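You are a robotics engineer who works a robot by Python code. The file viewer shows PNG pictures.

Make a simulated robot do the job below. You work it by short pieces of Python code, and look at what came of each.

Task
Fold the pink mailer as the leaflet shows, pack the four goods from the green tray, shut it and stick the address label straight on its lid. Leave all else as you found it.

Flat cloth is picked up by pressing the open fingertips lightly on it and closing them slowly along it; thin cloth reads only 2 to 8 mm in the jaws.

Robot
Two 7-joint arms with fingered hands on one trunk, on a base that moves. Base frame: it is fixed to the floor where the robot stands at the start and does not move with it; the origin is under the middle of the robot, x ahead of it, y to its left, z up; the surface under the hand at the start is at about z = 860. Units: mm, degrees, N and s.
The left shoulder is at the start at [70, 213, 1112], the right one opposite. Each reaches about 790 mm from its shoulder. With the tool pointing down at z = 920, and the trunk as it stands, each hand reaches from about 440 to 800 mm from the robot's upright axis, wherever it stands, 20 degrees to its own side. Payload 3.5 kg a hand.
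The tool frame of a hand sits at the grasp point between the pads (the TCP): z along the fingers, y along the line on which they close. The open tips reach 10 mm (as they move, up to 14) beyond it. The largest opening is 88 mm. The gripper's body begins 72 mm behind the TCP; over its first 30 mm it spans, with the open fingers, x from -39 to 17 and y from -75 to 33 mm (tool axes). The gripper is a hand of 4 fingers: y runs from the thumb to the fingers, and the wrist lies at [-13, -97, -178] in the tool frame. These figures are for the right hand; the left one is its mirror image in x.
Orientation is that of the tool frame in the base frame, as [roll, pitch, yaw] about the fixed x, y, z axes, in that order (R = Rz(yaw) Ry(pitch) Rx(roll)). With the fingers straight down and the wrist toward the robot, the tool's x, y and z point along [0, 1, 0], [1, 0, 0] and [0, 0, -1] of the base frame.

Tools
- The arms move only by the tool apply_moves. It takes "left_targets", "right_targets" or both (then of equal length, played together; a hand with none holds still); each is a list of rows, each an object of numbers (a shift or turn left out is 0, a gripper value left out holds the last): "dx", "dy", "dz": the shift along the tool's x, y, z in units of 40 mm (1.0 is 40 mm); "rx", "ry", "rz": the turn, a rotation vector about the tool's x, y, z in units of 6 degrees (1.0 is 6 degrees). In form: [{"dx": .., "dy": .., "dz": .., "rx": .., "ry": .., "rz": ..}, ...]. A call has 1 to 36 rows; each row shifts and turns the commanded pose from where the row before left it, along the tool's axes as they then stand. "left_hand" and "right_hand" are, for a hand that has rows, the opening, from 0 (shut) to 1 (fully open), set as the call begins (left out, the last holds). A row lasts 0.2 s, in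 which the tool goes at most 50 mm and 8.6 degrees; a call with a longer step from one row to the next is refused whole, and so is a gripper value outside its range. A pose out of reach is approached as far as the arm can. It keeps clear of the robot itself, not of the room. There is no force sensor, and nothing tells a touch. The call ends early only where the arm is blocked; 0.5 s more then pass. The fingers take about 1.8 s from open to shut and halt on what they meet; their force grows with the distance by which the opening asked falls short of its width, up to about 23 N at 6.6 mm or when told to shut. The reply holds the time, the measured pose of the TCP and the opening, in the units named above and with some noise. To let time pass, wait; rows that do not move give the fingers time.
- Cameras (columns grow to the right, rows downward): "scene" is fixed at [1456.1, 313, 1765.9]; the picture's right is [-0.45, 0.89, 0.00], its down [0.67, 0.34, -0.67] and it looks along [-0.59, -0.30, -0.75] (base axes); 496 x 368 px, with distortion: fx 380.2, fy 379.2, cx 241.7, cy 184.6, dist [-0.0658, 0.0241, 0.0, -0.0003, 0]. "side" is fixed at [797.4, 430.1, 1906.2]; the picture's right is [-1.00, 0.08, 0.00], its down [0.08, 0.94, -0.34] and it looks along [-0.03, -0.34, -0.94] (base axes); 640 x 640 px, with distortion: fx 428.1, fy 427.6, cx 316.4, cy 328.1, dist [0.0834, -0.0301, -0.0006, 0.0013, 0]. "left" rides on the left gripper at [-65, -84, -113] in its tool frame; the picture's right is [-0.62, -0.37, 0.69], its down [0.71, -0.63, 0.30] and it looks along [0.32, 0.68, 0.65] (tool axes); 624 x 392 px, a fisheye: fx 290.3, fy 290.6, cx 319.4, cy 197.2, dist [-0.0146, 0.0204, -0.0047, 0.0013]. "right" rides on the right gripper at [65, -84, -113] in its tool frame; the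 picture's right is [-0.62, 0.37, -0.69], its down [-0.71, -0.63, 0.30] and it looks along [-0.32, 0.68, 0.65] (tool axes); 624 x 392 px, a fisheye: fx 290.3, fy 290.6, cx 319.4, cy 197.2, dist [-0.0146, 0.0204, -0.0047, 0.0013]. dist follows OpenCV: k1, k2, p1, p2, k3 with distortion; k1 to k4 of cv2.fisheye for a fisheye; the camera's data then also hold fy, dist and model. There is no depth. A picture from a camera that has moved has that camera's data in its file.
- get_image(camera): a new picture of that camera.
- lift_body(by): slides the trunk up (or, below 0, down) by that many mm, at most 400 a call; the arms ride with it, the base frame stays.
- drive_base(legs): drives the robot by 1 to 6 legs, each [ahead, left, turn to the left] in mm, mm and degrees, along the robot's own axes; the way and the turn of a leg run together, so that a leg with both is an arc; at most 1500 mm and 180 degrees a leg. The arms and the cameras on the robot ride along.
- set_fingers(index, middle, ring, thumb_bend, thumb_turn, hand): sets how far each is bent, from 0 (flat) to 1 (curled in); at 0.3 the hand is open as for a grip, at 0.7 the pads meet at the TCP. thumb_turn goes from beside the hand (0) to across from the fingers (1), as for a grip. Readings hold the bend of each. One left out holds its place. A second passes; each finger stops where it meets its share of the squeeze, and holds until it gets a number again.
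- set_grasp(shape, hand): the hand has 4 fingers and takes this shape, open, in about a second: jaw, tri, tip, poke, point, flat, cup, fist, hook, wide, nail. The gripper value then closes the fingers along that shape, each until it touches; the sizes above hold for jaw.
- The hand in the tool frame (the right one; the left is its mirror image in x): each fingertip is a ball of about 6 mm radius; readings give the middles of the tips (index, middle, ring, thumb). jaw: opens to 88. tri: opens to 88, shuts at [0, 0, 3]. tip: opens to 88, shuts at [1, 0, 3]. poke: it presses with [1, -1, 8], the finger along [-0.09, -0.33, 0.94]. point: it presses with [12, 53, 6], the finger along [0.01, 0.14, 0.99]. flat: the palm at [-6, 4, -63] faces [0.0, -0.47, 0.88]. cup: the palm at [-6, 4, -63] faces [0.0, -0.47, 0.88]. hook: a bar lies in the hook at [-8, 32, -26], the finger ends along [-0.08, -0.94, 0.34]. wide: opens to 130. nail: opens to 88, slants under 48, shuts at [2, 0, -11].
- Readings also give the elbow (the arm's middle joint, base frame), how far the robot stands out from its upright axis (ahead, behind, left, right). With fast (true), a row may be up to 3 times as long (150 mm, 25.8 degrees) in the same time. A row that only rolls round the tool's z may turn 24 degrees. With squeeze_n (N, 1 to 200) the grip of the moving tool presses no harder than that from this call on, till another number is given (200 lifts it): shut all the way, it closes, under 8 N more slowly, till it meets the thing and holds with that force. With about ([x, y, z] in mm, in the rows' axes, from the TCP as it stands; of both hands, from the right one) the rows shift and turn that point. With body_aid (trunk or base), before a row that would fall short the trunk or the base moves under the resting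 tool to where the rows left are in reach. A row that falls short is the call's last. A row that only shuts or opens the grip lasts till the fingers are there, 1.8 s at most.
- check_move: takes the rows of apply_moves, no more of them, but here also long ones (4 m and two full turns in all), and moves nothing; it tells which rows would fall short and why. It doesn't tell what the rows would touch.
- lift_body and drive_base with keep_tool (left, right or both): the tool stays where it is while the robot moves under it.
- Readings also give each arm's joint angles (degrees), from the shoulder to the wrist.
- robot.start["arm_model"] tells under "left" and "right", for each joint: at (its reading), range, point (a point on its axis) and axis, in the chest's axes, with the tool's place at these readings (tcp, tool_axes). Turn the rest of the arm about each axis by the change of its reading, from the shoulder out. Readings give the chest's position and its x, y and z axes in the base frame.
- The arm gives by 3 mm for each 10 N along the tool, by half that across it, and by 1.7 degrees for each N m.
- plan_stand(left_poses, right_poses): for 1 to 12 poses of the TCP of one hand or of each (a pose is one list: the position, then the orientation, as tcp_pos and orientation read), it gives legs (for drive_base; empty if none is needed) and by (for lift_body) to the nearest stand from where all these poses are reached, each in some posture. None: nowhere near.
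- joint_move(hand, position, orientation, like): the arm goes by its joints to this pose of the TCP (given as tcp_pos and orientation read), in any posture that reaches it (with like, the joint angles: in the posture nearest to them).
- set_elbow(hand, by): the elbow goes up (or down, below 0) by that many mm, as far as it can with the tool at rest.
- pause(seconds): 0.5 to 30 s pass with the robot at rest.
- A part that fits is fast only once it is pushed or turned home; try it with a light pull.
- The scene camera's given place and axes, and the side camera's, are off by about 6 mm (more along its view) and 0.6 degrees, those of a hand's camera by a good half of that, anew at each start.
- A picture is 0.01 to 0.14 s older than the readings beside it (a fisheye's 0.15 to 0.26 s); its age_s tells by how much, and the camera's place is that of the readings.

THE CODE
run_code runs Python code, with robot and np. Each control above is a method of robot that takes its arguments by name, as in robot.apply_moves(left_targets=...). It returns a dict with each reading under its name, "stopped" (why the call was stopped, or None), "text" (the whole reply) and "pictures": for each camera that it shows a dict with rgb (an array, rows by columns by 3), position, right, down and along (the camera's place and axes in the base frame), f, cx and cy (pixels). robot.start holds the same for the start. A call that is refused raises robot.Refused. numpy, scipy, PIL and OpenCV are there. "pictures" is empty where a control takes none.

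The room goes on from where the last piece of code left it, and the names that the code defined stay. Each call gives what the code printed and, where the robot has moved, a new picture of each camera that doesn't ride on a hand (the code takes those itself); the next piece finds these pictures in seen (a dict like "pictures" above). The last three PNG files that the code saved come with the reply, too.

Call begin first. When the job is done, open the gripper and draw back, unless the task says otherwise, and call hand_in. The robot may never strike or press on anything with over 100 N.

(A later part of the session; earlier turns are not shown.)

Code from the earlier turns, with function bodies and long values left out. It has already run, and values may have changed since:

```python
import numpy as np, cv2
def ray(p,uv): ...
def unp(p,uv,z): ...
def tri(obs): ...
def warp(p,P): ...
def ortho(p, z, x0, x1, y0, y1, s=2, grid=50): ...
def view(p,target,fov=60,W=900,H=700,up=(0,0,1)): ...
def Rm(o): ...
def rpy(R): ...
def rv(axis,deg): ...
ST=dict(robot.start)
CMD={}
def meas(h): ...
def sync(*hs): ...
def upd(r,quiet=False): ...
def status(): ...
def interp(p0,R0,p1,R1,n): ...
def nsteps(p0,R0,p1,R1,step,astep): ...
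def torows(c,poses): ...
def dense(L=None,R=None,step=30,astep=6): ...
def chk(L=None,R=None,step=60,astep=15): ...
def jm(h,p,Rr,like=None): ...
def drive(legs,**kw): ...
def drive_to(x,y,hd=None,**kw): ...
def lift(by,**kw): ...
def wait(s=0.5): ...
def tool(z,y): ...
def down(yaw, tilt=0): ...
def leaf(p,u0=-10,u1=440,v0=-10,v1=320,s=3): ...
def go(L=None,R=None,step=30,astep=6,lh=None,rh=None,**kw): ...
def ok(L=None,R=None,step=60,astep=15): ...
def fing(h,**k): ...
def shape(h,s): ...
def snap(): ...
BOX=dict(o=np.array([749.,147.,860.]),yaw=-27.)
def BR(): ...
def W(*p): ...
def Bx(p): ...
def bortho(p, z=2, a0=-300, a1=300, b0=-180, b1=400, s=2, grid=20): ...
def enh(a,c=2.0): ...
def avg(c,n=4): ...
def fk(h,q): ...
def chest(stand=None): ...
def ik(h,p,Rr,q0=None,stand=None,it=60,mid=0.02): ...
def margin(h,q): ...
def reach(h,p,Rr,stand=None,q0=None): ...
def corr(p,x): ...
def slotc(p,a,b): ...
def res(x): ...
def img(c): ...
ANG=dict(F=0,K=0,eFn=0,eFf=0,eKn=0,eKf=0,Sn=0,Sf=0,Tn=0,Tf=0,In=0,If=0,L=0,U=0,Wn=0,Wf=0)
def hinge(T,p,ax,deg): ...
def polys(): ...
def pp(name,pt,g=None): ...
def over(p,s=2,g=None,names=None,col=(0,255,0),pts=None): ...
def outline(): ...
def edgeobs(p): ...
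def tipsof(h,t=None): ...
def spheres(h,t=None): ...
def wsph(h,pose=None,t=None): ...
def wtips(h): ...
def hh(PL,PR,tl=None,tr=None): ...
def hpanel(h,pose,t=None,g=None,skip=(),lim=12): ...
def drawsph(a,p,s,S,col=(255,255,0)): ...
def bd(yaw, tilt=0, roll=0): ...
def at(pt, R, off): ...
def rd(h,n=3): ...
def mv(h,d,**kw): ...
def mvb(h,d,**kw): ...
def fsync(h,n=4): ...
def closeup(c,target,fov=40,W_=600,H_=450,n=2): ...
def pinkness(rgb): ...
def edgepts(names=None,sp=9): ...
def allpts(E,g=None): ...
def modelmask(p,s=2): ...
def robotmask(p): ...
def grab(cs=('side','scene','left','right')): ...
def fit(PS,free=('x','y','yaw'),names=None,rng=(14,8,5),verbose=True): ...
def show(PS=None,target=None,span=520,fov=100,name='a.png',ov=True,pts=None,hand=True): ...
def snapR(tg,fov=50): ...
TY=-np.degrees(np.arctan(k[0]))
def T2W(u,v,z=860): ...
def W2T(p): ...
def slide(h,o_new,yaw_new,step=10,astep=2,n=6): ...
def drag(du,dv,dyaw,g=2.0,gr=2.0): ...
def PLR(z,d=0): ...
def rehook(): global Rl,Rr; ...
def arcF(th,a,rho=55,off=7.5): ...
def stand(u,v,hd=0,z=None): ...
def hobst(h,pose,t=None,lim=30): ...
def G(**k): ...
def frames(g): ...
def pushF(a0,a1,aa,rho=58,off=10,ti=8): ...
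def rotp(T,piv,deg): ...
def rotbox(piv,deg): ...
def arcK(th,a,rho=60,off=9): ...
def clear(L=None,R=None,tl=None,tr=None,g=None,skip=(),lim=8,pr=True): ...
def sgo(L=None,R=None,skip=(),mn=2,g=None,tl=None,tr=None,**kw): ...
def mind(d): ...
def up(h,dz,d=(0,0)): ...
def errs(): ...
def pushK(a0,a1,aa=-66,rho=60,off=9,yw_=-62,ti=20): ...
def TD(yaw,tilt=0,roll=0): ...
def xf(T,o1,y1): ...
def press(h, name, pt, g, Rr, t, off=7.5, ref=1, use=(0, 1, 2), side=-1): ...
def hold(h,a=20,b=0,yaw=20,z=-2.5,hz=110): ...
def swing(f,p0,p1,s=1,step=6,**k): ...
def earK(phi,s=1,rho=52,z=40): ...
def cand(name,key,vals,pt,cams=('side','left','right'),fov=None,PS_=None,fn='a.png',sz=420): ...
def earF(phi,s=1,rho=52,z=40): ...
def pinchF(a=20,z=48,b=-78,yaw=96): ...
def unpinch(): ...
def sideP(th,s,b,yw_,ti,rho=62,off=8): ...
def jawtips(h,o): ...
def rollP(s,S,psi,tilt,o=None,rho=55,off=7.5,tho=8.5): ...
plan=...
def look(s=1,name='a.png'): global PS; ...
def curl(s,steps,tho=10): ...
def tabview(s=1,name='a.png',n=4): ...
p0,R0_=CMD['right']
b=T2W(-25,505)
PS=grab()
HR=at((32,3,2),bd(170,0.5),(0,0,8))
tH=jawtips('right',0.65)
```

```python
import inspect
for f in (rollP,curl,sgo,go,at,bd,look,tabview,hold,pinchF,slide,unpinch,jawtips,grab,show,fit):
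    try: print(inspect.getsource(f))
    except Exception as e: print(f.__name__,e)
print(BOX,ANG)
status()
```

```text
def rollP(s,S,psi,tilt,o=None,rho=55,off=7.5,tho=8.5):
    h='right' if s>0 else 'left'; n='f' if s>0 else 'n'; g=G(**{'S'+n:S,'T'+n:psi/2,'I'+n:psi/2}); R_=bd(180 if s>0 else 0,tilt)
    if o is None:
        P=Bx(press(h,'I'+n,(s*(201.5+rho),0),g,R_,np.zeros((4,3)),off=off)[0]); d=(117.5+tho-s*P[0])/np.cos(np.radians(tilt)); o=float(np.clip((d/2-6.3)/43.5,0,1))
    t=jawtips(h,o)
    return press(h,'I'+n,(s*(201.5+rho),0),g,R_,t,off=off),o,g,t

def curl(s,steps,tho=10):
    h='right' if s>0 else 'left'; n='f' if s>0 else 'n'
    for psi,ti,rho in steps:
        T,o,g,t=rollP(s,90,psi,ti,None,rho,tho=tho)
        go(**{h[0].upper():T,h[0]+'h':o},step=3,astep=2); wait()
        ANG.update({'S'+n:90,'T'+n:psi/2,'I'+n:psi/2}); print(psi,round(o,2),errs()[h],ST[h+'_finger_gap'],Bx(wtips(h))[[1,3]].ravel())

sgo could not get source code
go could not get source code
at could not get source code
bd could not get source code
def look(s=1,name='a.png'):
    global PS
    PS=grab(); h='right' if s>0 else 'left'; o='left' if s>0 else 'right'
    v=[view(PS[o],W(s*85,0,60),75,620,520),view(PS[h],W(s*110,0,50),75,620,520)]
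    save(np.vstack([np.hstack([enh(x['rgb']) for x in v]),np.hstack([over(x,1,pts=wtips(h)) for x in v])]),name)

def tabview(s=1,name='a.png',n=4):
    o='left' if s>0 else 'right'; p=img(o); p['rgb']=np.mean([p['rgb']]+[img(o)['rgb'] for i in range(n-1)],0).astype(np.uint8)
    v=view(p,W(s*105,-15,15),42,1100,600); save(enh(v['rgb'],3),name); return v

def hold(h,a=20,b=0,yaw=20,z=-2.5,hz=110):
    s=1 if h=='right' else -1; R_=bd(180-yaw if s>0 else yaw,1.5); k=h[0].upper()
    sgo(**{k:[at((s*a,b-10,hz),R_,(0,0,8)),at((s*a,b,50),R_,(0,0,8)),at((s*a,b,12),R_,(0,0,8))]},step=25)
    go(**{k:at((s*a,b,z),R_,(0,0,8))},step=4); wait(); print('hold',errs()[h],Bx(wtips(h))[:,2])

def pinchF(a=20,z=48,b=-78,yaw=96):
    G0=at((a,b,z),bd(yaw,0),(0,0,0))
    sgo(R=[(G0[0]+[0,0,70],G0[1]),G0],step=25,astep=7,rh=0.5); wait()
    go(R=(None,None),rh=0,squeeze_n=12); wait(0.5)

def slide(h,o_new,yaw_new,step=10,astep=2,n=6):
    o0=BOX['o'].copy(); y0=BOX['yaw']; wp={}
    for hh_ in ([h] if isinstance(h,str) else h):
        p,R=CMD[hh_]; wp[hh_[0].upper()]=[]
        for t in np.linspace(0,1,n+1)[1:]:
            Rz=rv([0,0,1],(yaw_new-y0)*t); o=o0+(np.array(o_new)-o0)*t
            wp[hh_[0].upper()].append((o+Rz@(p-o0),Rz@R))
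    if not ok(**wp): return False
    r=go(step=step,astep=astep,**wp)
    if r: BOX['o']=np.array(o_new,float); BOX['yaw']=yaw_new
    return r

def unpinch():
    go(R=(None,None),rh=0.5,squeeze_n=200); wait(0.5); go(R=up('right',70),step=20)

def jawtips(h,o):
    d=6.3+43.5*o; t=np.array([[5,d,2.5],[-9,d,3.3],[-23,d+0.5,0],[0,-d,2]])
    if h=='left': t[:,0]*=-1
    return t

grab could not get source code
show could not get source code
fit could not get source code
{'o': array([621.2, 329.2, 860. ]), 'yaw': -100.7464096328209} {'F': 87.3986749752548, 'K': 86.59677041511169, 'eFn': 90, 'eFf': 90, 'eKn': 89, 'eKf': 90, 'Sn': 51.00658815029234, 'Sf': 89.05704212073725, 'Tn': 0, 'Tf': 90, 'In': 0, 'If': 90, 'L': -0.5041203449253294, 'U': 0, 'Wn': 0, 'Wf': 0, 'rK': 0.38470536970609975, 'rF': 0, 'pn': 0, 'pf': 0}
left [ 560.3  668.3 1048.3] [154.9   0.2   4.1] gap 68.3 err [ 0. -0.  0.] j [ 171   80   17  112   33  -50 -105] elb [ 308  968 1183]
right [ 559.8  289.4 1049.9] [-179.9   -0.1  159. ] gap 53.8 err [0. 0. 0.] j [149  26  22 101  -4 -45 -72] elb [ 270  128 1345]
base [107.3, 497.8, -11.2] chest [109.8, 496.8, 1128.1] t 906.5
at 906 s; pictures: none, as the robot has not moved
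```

```python
import os,glob
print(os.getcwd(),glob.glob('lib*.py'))
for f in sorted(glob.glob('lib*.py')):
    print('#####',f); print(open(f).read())
PS=grab(); show(PS,W(0,0,60),420,'a.png')
```

```text
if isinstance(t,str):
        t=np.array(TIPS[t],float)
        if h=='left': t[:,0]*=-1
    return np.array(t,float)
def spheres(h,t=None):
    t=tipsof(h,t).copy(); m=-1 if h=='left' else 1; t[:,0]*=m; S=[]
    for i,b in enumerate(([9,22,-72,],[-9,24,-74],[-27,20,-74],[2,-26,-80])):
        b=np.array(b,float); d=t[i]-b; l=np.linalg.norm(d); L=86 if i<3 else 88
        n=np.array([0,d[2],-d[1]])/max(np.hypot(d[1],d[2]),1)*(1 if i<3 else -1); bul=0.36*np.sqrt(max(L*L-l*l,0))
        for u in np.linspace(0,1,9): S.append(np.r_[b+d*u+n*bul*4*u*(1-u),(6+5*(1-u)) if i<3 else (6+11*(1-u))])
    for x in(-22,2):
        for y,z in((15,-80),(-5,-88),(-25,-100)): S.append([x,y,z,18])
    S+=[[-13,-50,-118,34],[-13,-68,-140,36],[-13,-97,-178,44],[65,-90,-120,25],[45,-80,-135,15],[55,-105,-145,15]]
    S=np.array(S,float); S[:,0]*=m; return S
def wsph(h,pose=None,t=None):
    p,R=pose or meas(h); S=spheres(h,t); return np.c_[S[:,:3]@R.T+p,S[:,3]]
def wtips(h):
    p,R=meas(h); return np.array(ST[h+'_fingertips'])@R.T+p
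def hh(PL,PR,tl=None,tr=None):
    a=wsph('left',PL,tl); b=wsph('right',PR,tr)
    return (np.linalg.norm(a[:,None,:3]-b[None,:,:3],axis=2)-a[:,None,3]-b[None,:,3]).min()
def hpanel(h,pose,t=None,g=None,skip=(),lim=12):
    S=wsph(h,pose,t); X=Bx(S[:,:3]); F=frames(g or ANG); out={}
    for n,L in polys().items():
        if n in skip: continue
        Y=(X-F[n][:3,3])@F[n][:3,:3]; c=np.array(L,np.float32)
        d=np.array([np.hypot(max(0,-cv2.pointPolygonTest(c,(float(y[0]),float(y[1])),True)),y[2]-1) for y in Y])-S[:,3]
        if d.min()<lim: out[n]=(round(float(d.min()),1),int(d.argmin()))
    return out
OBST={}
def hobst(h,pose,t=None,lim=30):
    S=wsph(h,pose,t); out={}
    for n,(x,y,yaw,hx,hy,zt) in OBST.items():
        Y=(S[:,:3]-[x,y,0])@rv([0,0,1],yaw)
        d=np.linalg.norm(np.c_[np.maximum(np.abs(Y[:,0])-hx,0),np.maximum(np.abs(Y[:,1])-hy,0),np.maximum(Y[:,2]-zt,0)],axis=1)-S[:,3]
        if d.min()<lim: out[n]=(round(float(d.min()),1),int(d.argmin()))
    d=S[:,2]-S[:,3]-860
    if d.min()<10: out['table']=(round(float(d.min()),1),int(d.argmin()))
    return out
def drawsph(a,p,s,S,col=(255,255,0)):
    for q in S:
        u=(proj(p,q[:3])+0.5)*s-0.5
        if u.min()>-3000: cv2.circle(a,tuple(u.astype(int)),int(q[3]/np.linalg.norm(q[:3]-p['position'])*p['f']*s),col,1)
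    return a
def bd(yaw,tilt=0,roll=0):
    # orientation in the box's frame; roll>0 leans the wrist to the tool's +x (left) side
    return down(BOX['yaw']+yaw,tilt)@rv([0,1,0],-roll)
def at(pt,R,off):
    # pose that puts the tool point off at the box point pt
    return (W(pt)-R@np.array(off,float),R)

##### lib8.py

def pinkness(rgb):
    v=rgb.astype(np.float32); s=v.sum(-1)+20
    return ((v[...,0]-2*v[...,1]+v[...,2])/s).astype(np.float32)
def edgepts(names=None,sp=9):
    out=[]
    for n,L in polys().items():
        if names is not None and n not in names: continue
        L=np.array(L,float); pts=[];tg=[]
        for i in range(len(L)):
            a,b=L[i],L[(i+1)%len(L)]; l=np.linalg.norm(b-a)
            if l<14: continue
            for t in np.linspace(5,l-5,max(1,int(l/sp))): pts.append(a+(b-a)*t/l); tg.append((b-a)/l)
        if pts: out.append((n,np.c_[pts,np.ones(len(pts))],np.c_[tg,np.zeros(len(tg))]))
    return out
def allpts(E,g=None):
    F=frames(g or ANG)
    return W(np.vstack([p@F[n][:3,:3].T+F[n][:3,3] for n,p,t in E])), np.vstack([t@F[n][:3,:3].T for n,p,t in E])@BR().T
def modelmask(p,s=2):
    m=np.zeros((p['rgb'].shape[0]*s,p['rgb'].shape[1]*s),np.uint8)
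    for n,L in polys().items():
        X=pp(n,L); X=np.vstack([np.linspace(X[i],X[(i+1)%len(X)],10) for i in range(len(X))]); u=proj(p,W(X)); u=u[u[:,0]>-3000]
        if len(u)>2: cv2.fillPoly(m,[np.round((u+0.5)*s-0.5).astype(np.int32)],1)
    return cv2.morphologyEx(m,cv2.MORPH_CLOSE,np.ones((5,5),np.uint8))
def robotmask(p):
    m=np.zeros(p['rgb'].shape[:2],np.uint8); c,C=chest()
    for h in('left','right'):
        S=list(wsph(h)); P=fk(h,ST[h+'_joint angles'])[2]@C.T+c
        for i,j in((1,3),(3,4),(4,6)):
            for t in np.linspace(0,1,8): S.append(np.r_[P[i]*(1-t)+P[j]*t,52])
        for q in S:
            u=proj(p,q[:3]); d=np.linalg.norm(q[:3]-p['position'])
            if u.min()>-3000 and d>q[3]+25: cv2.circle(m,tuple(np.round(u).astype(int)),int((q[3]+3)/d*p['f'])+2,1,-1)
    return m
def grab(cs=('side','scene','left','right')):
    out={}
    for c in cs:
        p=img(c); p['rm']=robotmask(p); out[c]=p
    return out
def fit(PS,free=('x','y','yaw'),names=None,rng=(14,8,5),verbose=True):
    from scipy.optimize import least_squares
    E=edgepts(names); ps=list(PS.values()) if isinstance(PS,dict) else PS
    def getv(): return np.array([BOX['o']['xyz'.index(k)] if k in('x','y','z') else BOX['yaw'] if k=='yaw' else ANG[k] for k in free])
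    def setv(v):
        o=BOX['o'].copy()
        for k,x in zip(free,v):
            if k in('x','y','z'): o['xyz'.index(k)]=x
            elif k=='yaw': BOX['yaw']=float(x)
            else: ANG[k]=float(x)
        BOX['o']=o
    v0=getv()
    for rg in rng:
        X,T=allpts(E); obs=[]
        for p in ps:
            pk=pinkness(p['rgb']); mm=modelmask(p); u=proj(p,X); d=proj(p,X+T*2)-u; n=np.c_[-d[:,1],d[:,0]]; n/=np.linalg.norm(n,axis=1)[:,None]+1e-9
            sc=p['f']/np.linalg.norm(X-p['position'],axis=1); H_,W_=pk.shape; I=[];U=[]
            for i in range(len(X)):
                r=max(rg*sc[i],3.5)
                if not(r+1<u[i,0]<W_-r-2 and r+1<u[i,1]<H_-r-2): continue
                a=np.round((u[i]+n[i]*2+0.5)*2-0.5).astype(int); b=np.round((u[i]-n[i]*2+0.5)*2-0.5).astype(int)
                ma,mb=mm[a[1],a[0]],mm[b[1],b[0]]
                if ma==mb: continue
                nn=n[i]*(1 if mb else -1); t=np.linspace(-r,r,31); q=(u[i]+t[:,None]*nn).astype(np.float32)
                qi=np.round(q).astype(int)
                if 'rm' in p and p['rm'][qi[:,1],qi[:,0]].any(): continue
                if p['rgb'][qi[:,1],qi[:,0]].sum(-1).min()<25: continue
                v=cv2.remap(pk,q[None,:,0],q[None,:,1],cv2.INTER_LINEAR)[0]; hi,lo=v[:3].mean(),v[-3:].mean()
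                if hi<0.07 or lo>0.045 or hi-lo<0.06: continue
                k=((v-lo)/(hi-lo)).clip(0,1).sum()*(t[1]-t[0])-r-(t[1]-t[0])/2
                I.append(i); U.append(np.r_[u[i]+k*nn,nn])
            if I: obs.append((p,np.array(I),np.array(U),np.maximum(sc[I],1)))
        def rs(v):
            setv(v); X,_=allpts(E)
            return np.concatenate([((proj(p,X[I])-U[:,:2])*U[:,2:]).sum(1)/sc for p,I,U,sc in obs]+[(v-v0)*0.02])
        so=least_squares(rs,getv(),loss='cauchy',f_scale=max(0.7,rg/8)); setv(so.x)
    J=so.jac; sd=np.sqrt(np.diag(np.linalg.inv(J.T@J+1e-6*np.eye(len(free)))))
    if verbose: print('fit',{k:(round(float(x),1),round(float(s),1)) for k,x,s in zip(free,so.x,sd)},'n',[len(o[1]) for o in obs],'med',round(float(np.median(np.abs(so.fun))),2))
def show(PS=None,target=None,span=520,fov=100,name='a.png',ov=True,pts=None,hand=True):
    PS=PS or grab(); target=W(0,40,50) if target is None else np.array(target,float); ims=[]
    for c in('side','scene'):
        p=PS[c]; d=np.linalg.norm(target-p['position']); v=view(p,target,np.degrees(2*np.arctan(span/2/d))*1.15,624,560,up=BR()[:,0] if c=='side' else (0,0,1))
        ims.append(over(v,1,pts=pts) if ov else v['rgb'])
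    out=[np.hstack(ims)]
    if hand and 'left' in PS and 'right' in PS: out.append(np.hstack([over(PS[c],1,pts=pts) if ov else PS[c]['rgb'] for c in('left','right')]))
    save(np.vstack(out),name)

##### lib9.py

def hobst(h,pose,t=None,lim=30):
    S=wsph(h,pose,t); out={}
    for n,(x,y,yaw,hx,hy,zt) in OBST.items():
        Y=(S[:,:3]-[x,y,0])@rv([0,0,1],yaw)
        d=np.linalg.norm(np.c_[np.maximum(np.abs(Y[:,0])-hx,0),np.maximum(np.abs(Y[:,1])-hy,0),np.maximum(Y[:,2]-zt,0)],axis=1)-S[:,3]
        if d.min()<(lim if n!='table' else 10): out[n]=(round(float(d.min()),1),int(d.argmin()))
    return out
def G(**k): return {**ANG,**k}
at 906 s; pictures: a.png
```

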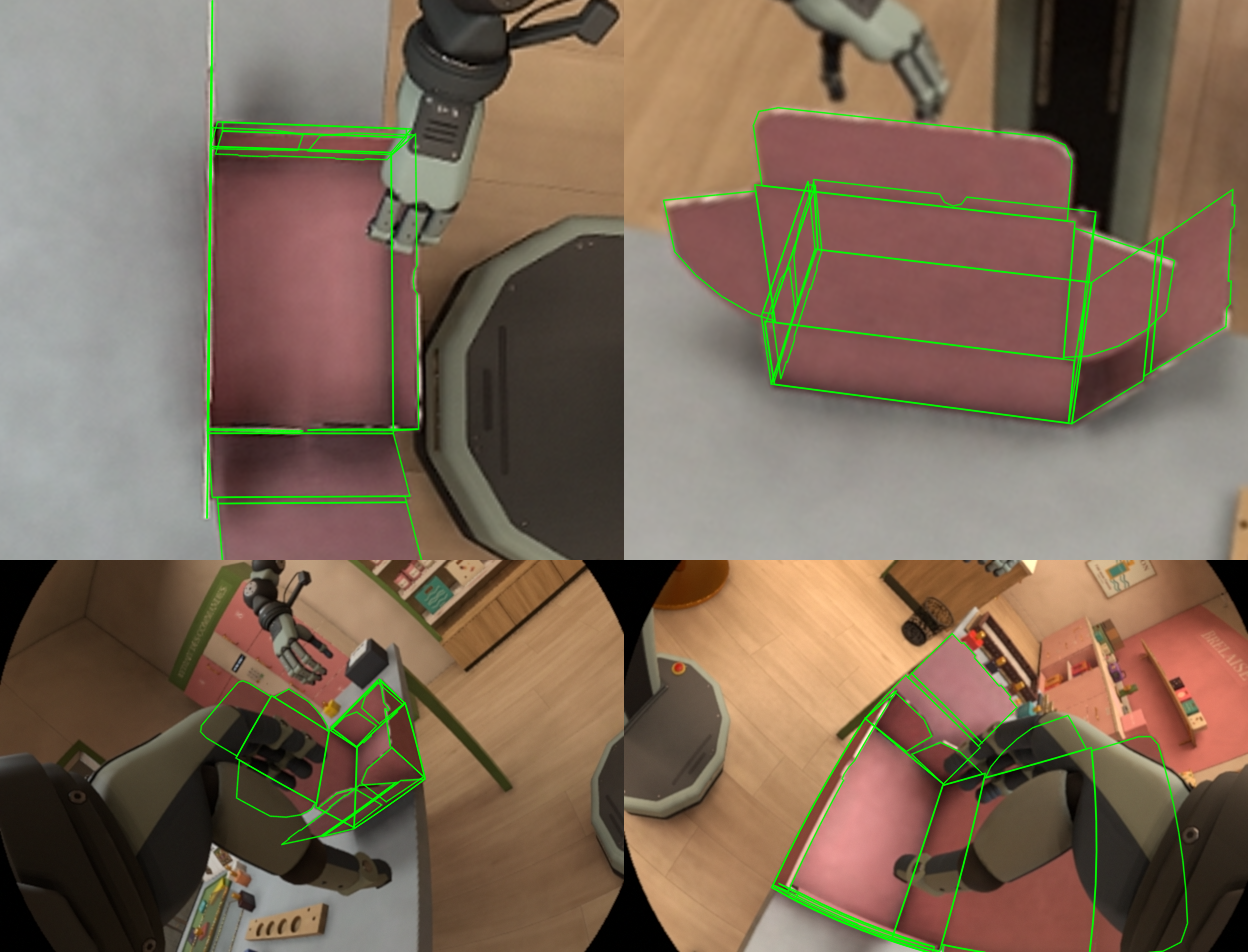

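```python
R_=bd(170,0.5)
r=sgo(R=[at((32,3,z),R_,(0,0,8)) for z in (130,60,12)],step=25); print(r)
go(R=at((32,3,-4),R_,(0,0,8)),step=4); wait(); print(errs(),Bx(wtips('right')))
T=rollP(-1,42,0,38,0.8,64)[0]
r=sgo(L=[(T[0]+BR()@np.array([-20,-100,30.]),T[1]),(T[0]+BR()@np.array([-8,-40,0.]),T[1]),T],step=25); print(r); wait()
print(errs(),Bx(wtips('left')))
PS=grab(); show(PS,W(-80,0,60),420,'a.png',pts=wtips('left'))
```

```text
True
{'left': [-1.1, 1.4, -0.2], 'right': [1.9, 0.3, 9.2]} [[-3.   5.9  9.9]
 [-0.2 19.4 10.8]
 [ 1.4 34.9 13.6]
 [65.8 -1.5 10. ]]
True
{'left': [0.4, -1.3, -0.2], 'right': [1.8, 0.7, 7.9]} [[-233.4  -13.    93.3]
 [-232.1    1.6   94. ]
 [-233.8   14.5   96.9]
 [-298.7   -7.4   43.6]]
at 915 s; pictures: scene, side, a.png
```

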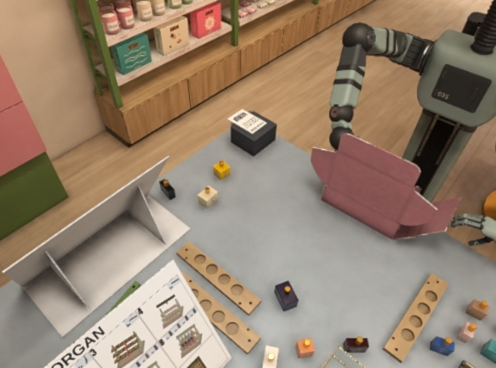

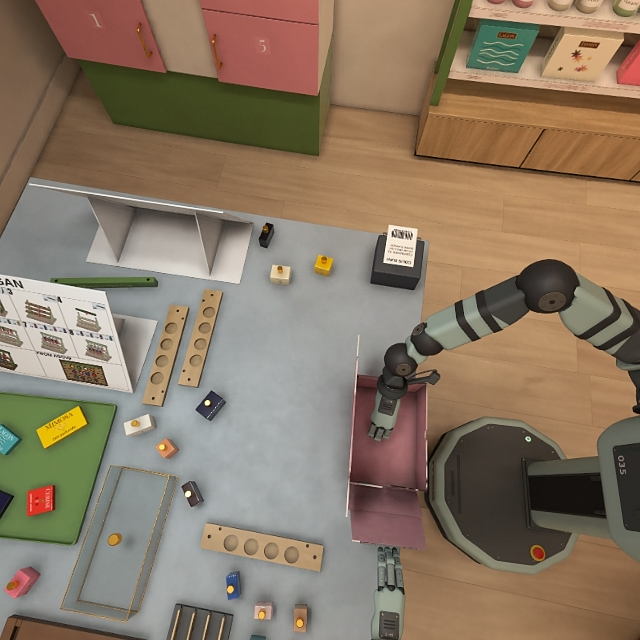

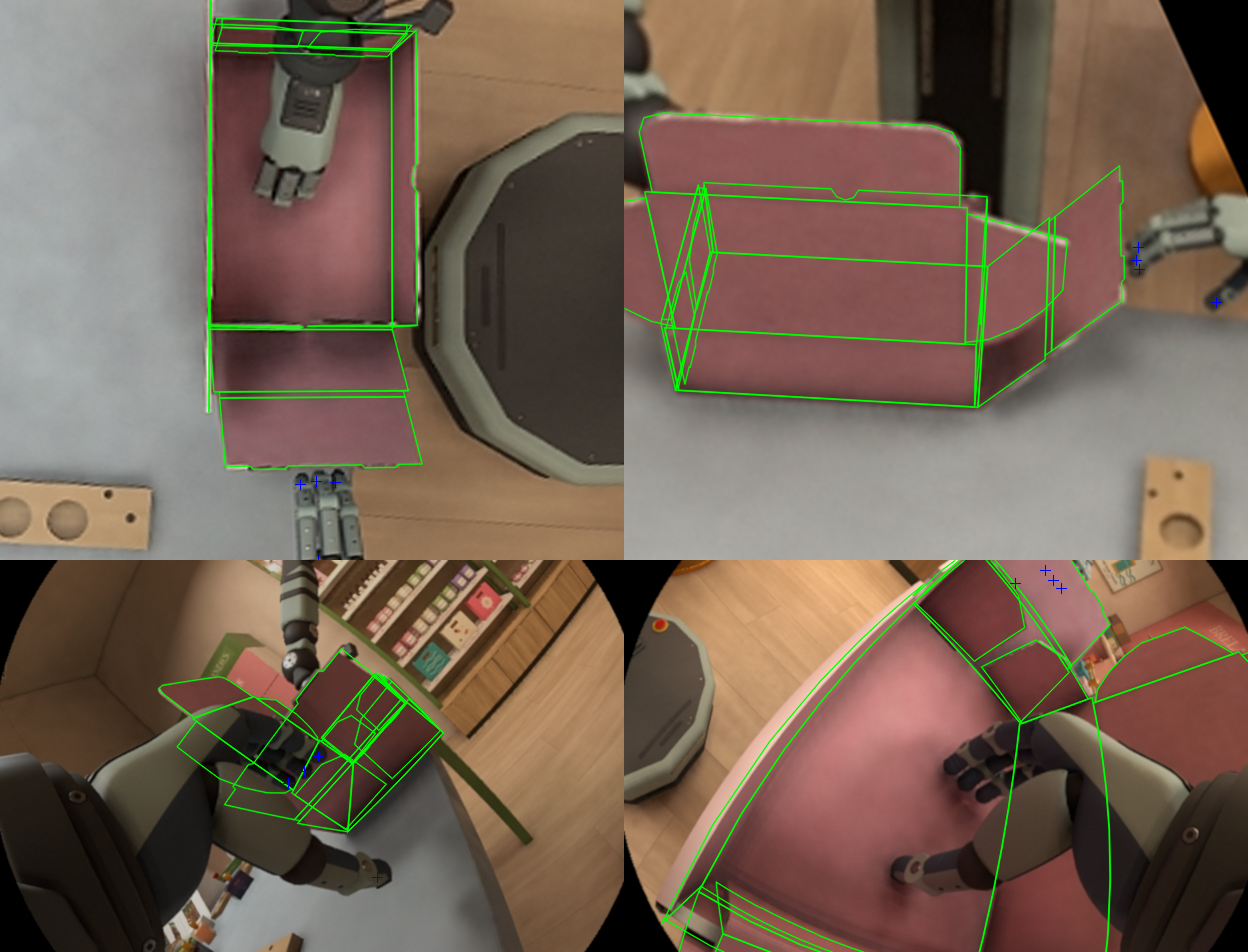

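```python
for p in [(52,0,38,.8,64),(60,0,35,.8,63),(70,0,32,.8,62),(80,0,28,.8,61),(89,0,25,.8,60),(90,15,22,.8,59),(90,30,20,.8,58)]:
    go(L=rollP(-1,*p)[0],step=6,astep=3)
wait(); ANG.update(Sn=90,Tn=15,In=15); print(errs(),Bx(wtips('left')))
PS=grab(); show(PS,W(-60,0,60),380,'a.png',pts=wtips('left'))
```

```text
{'left': [-1.6, -1.2, 0.9], 'right': [1.8, 0.6, 7.8]} [[ -92.4  -15.1  140.8]
 [ -91.5    0.1  141.6]
 [ -92.7   13.   143.9]
 [-170.5   -9.2  112.5]]
at 924 s; pictures: scene, side, a.png
```

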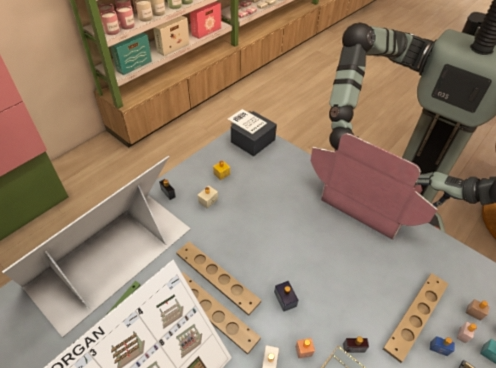

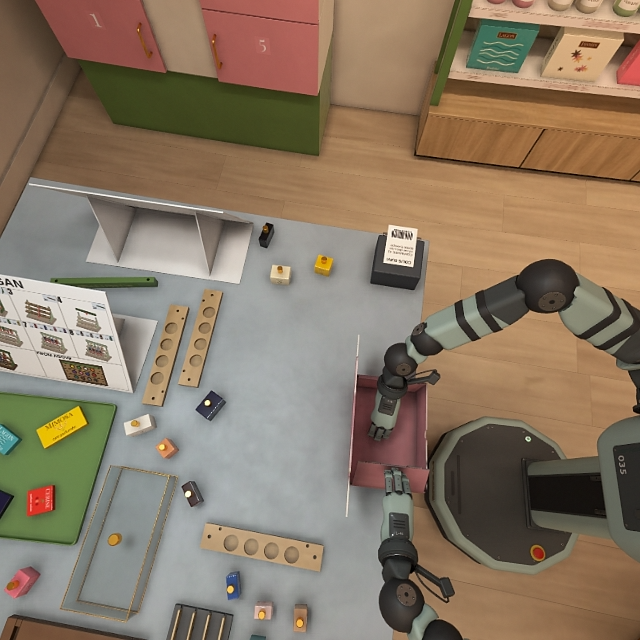

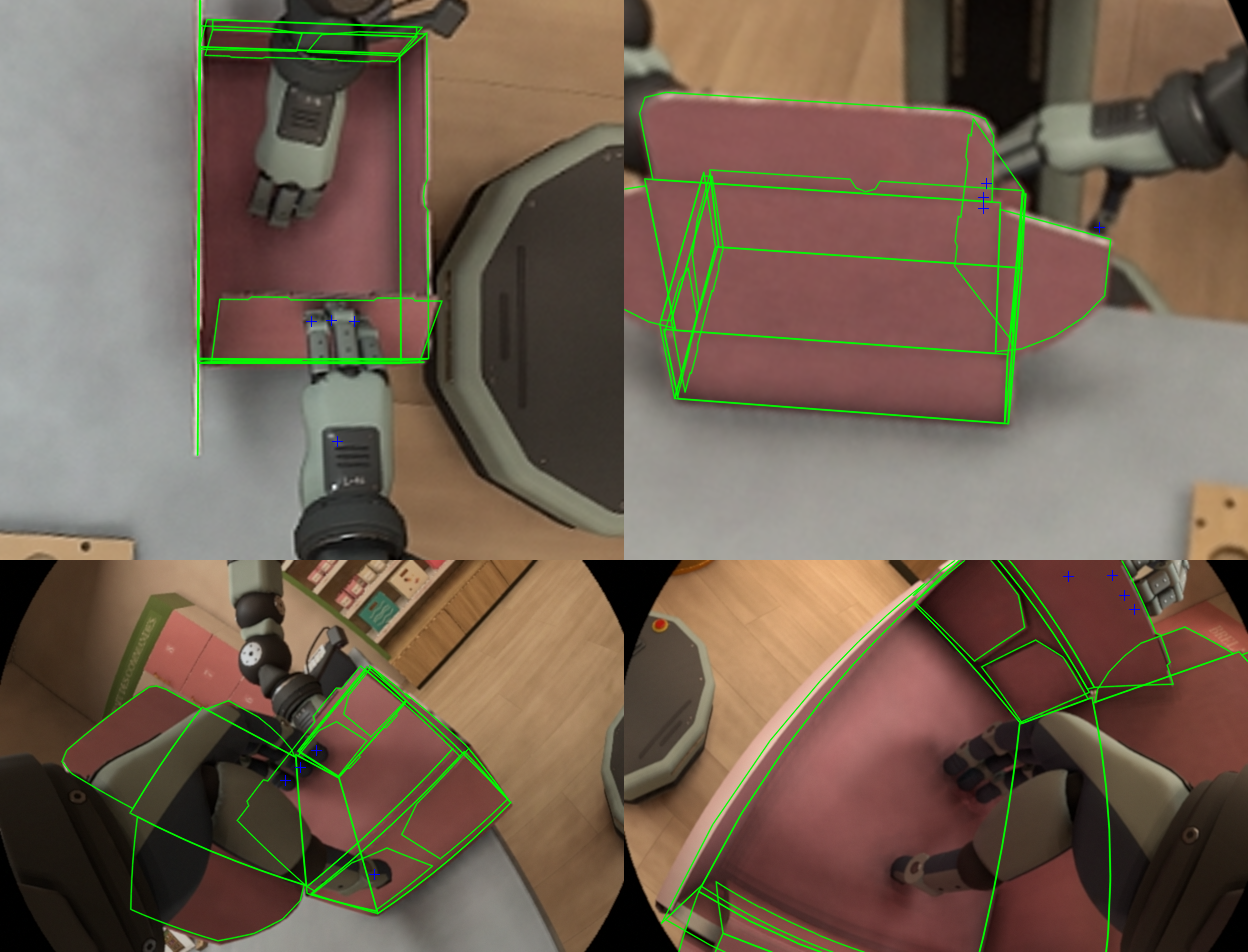

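```python
for p in [(90,45,17,.8,57),(90,60,15,.8,56),(90,72,15,.8,55),(90,85,15,.8,55)]:
    go(L=rollP(-1,*p)[0],step=6,astep=3)
wait(); ANG.update(Sn=90,Tn=42.5,In=42.5); print(errs(),Bx(wtips('left')))
print(hh(meas('left'),meas('right'),ST['left_fingertips'],ST['right_fingertips']))
look(-1)
```

```text
{'left': [-0.2, -2.7, 1.0], 'right': [1.7, 0.4, 7.9]} [[ -55.8  -12.6   97.7]
 [ -56.6    0.7   96.8]
 [ -56.5   14.3  100.4]
 [-137.    -7.8   76.6]]
44.32603770966647
at 928 s; pictures: scene, side, a.png
```

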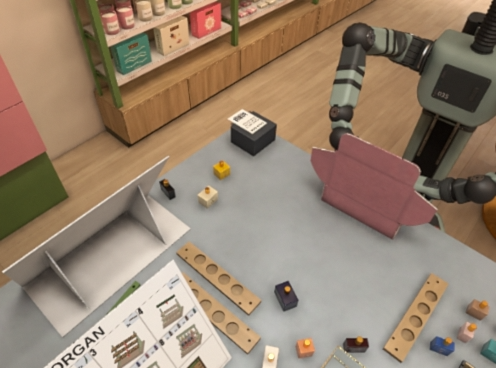

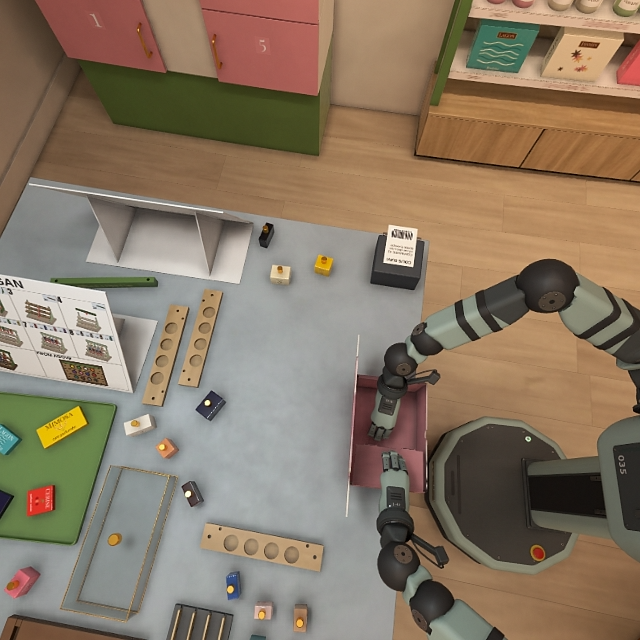

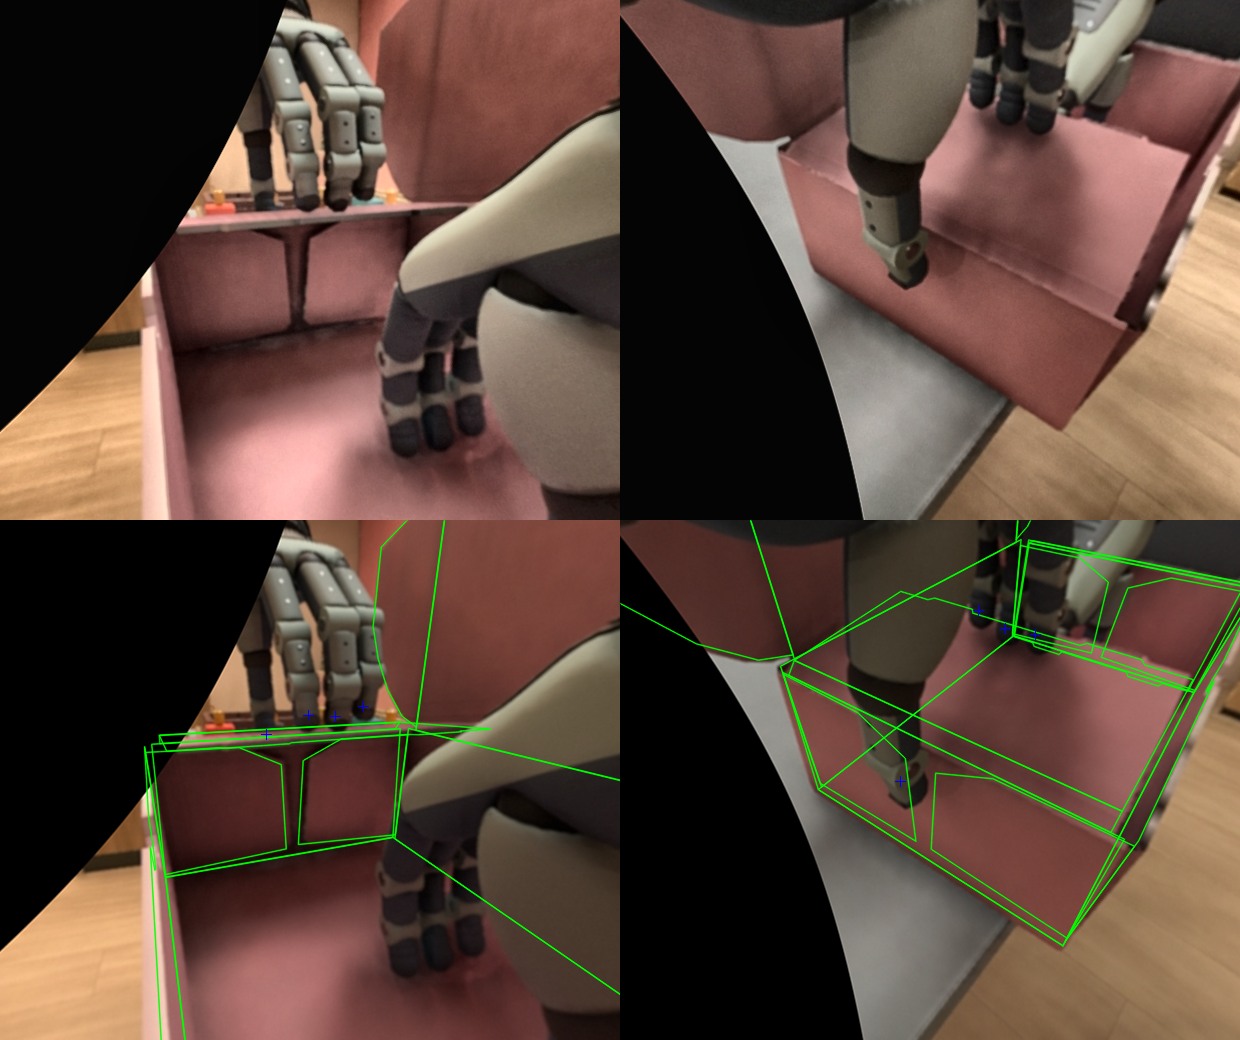

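```python
curl(-1,[(100,15,55),(115,11,54),(128,7,52),(140,4,50),(152,2,49)])
look(-1)
```

```text
100 0.7 [0.0, -1.1, 1.8] 61.0 [ -54.8    0.3   82.6 -128.4   -8.6   65.4]
115 0.65 [0.9, -1.5, 1.7] 53.4 [ -58.     1.5   68.4 -125.1   -7.6   56.6]
128 0.57 [-0.5, -2.3, 0.5] 51.5 [ -60.3    1.4   56.3 -124.8   -9.1   48.7]
140 0.48 [0.4, -1.4, 2.5] 39.5 [ -71.6    1.2   50.9 -126.8   -8.5   47.7]
152 0.39 [0.5, -2.6, 1.9] 33.4 [ -78.6    1.8   42.8 -125.2   -7.9   41.8]
at 937 s; pictures: scene, side, a.png
```

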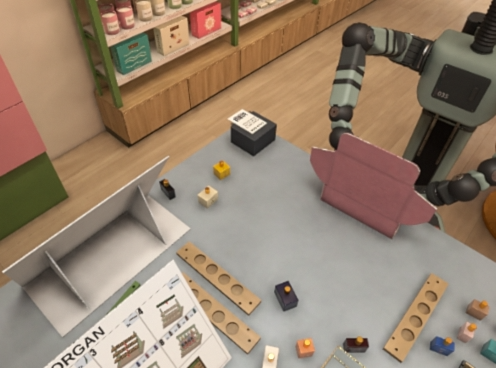

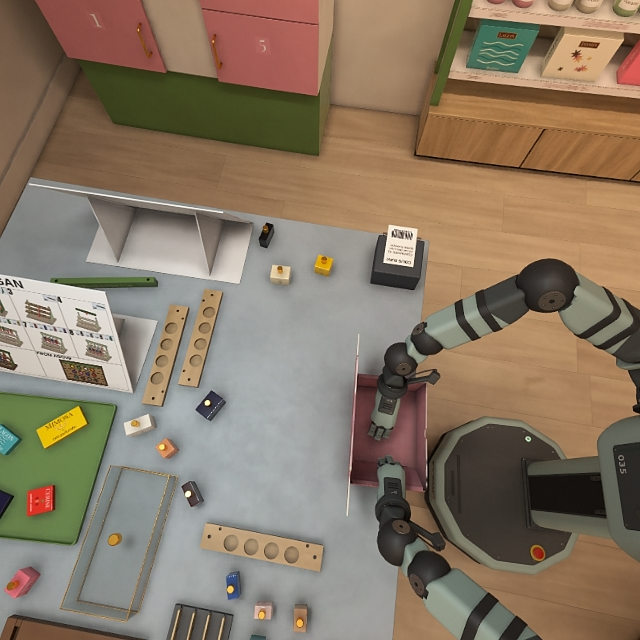

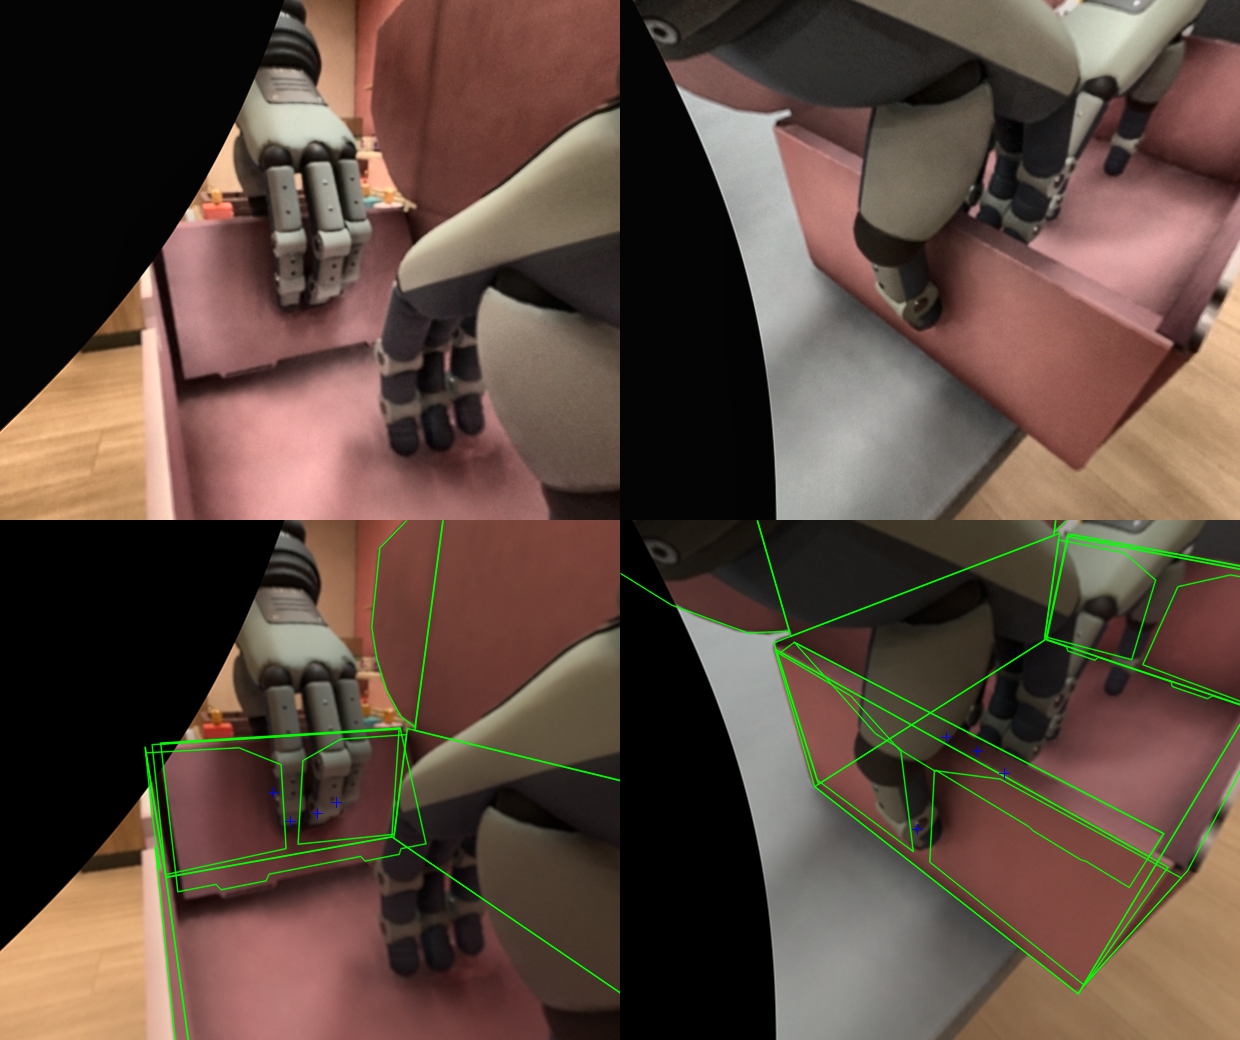

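```python
print(Bx(CMD['left'][0]))
R0=bd(0,0); b0=Bx(CMD['left'][0])[1]
go(L=(W(-107,b0,44),R0),lh=0.27,step=3,astep=2); wait(); print(errs(),ST['left_finger_gap'])
go(L=(W(-111,b0,44),R0),lh=0.15,step=3,astep=2); wait(); print(errs(),ST['left_finger_gap'])
go(L=(W(-114.5,b0,44),R0),lh=0,step=3,astep=2,squeeze_n=200); wait(1); print(errs(),ST['left_finger_gap'],Bx(wtips('left')))
look(-1)
```

```text
[-104.4   -8.7   42.9]
{'left': [-0.1, -0.3, 0.6], 'right': [2.6, -0.2, 7.2]} 23.3
{'left': [-0.9, -2.6, -0.3], 'right': [2.6, -0.4, 7.2]} 18.2
{'left': [-0.7, -5.9, 0.9], 'right': [2.2, -1.1, 8.0]} 16.3 [[ -93.6  -12.2   42.1]
 [ -93.6    1.1   42.8]
 [ -94.5   14.9   45.3]
 [-122.2   -7.9   42.5]]
at 942 s; pictures: scene, side, a.png
```

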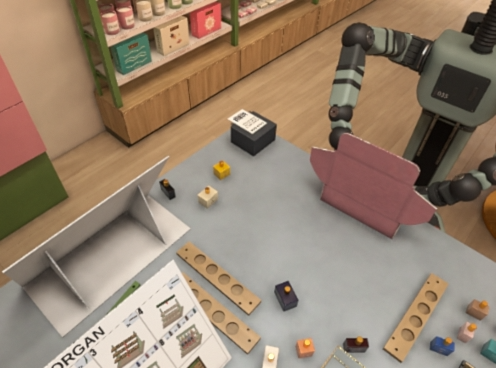

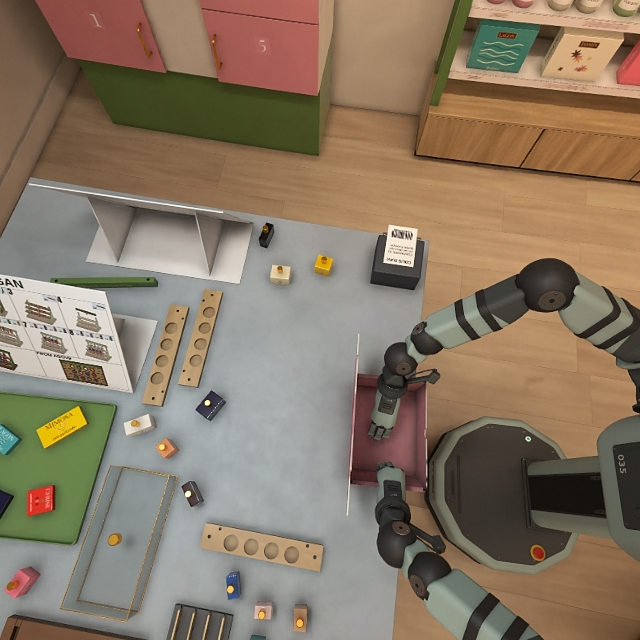

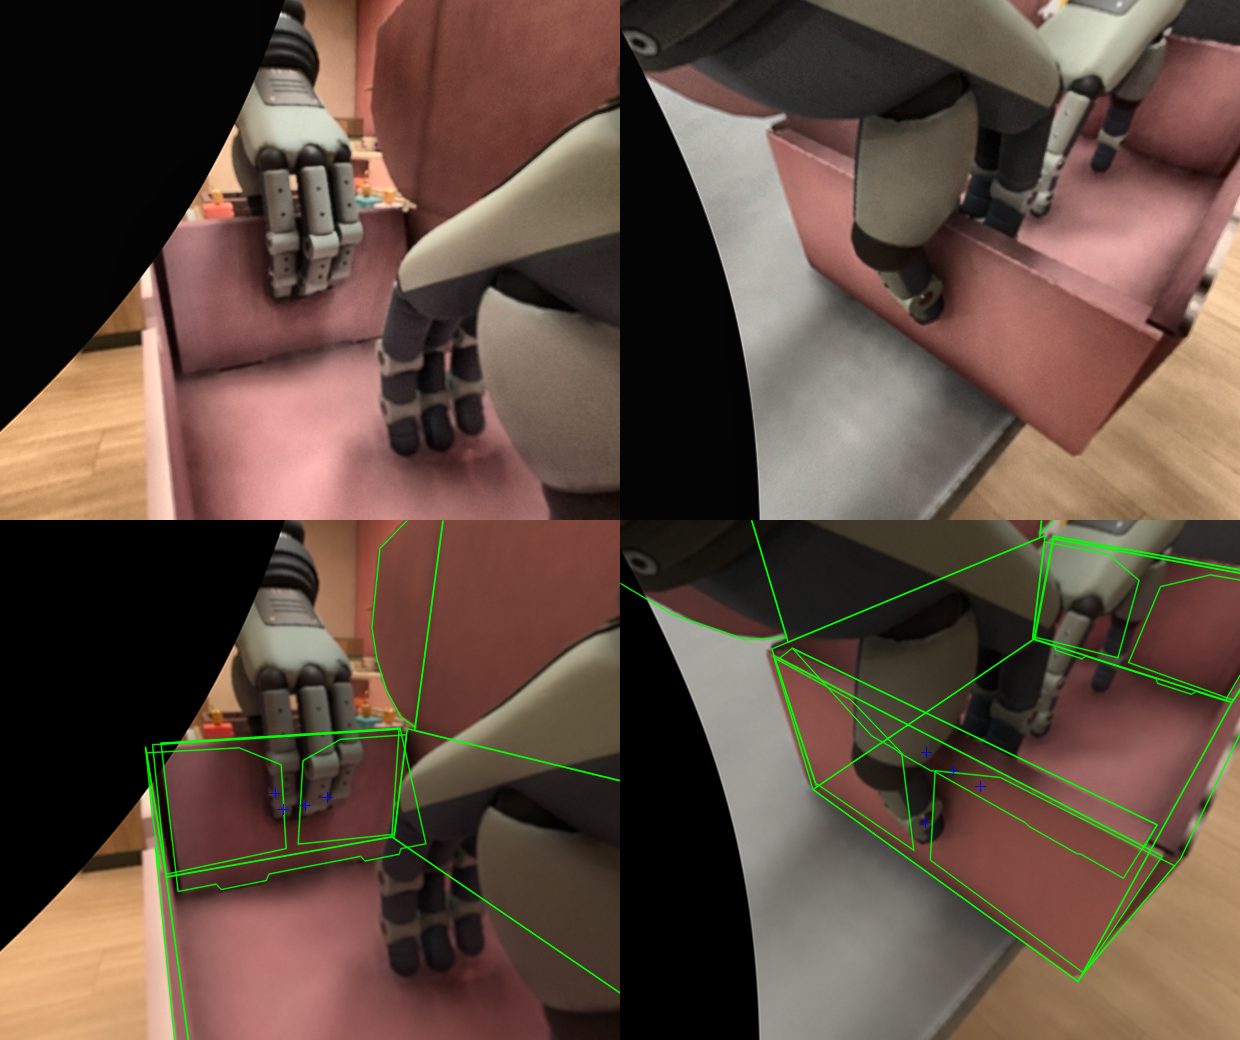

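```python
for ti in (3,6,6,3,0,-3):
    go(L=(W(-114.5,b0,44+0.15*ti),R0@rv([1,0,0],-ti)),step=3,astep=1.5); wait(0.5); print(ti,errs()['left'],ST['left_finger_gap'],Bx(wtips('left'))[[1,3]].ravel())
look(-1)
```

```text
3 [-2.1, -4.7, 0.3] 16.2 [ -94.4   -1.1   43.8 -121.1   -9.3   42.6]
6 [-1.4, -3.4, -0.2] 15.2 [ -96.    -0.7   43.2 -121.3   -8.1   41.9]
6 [-1.2, -3.3, -0.2] 15.1 [ -97.7   -0.8   43.7 -121.7   -7.4   42.3]
3 [-1.2, -3.2, 0.3] 15.1 [ -97.9   -0.7   43.1 -122.1   -8.2   42.6]
0 [-1.2, -3.6, 0.7] 14.6 [ -97.6   -0.7   42.4 -121.5   -8.5   42.5]
-3 [-1.7, -4.5, 0.5] 13.6 [ -98.1    0.4   40.9 -121.1   -8.7   42.7]
at 949 s; pictures: scene, side, a.png
```

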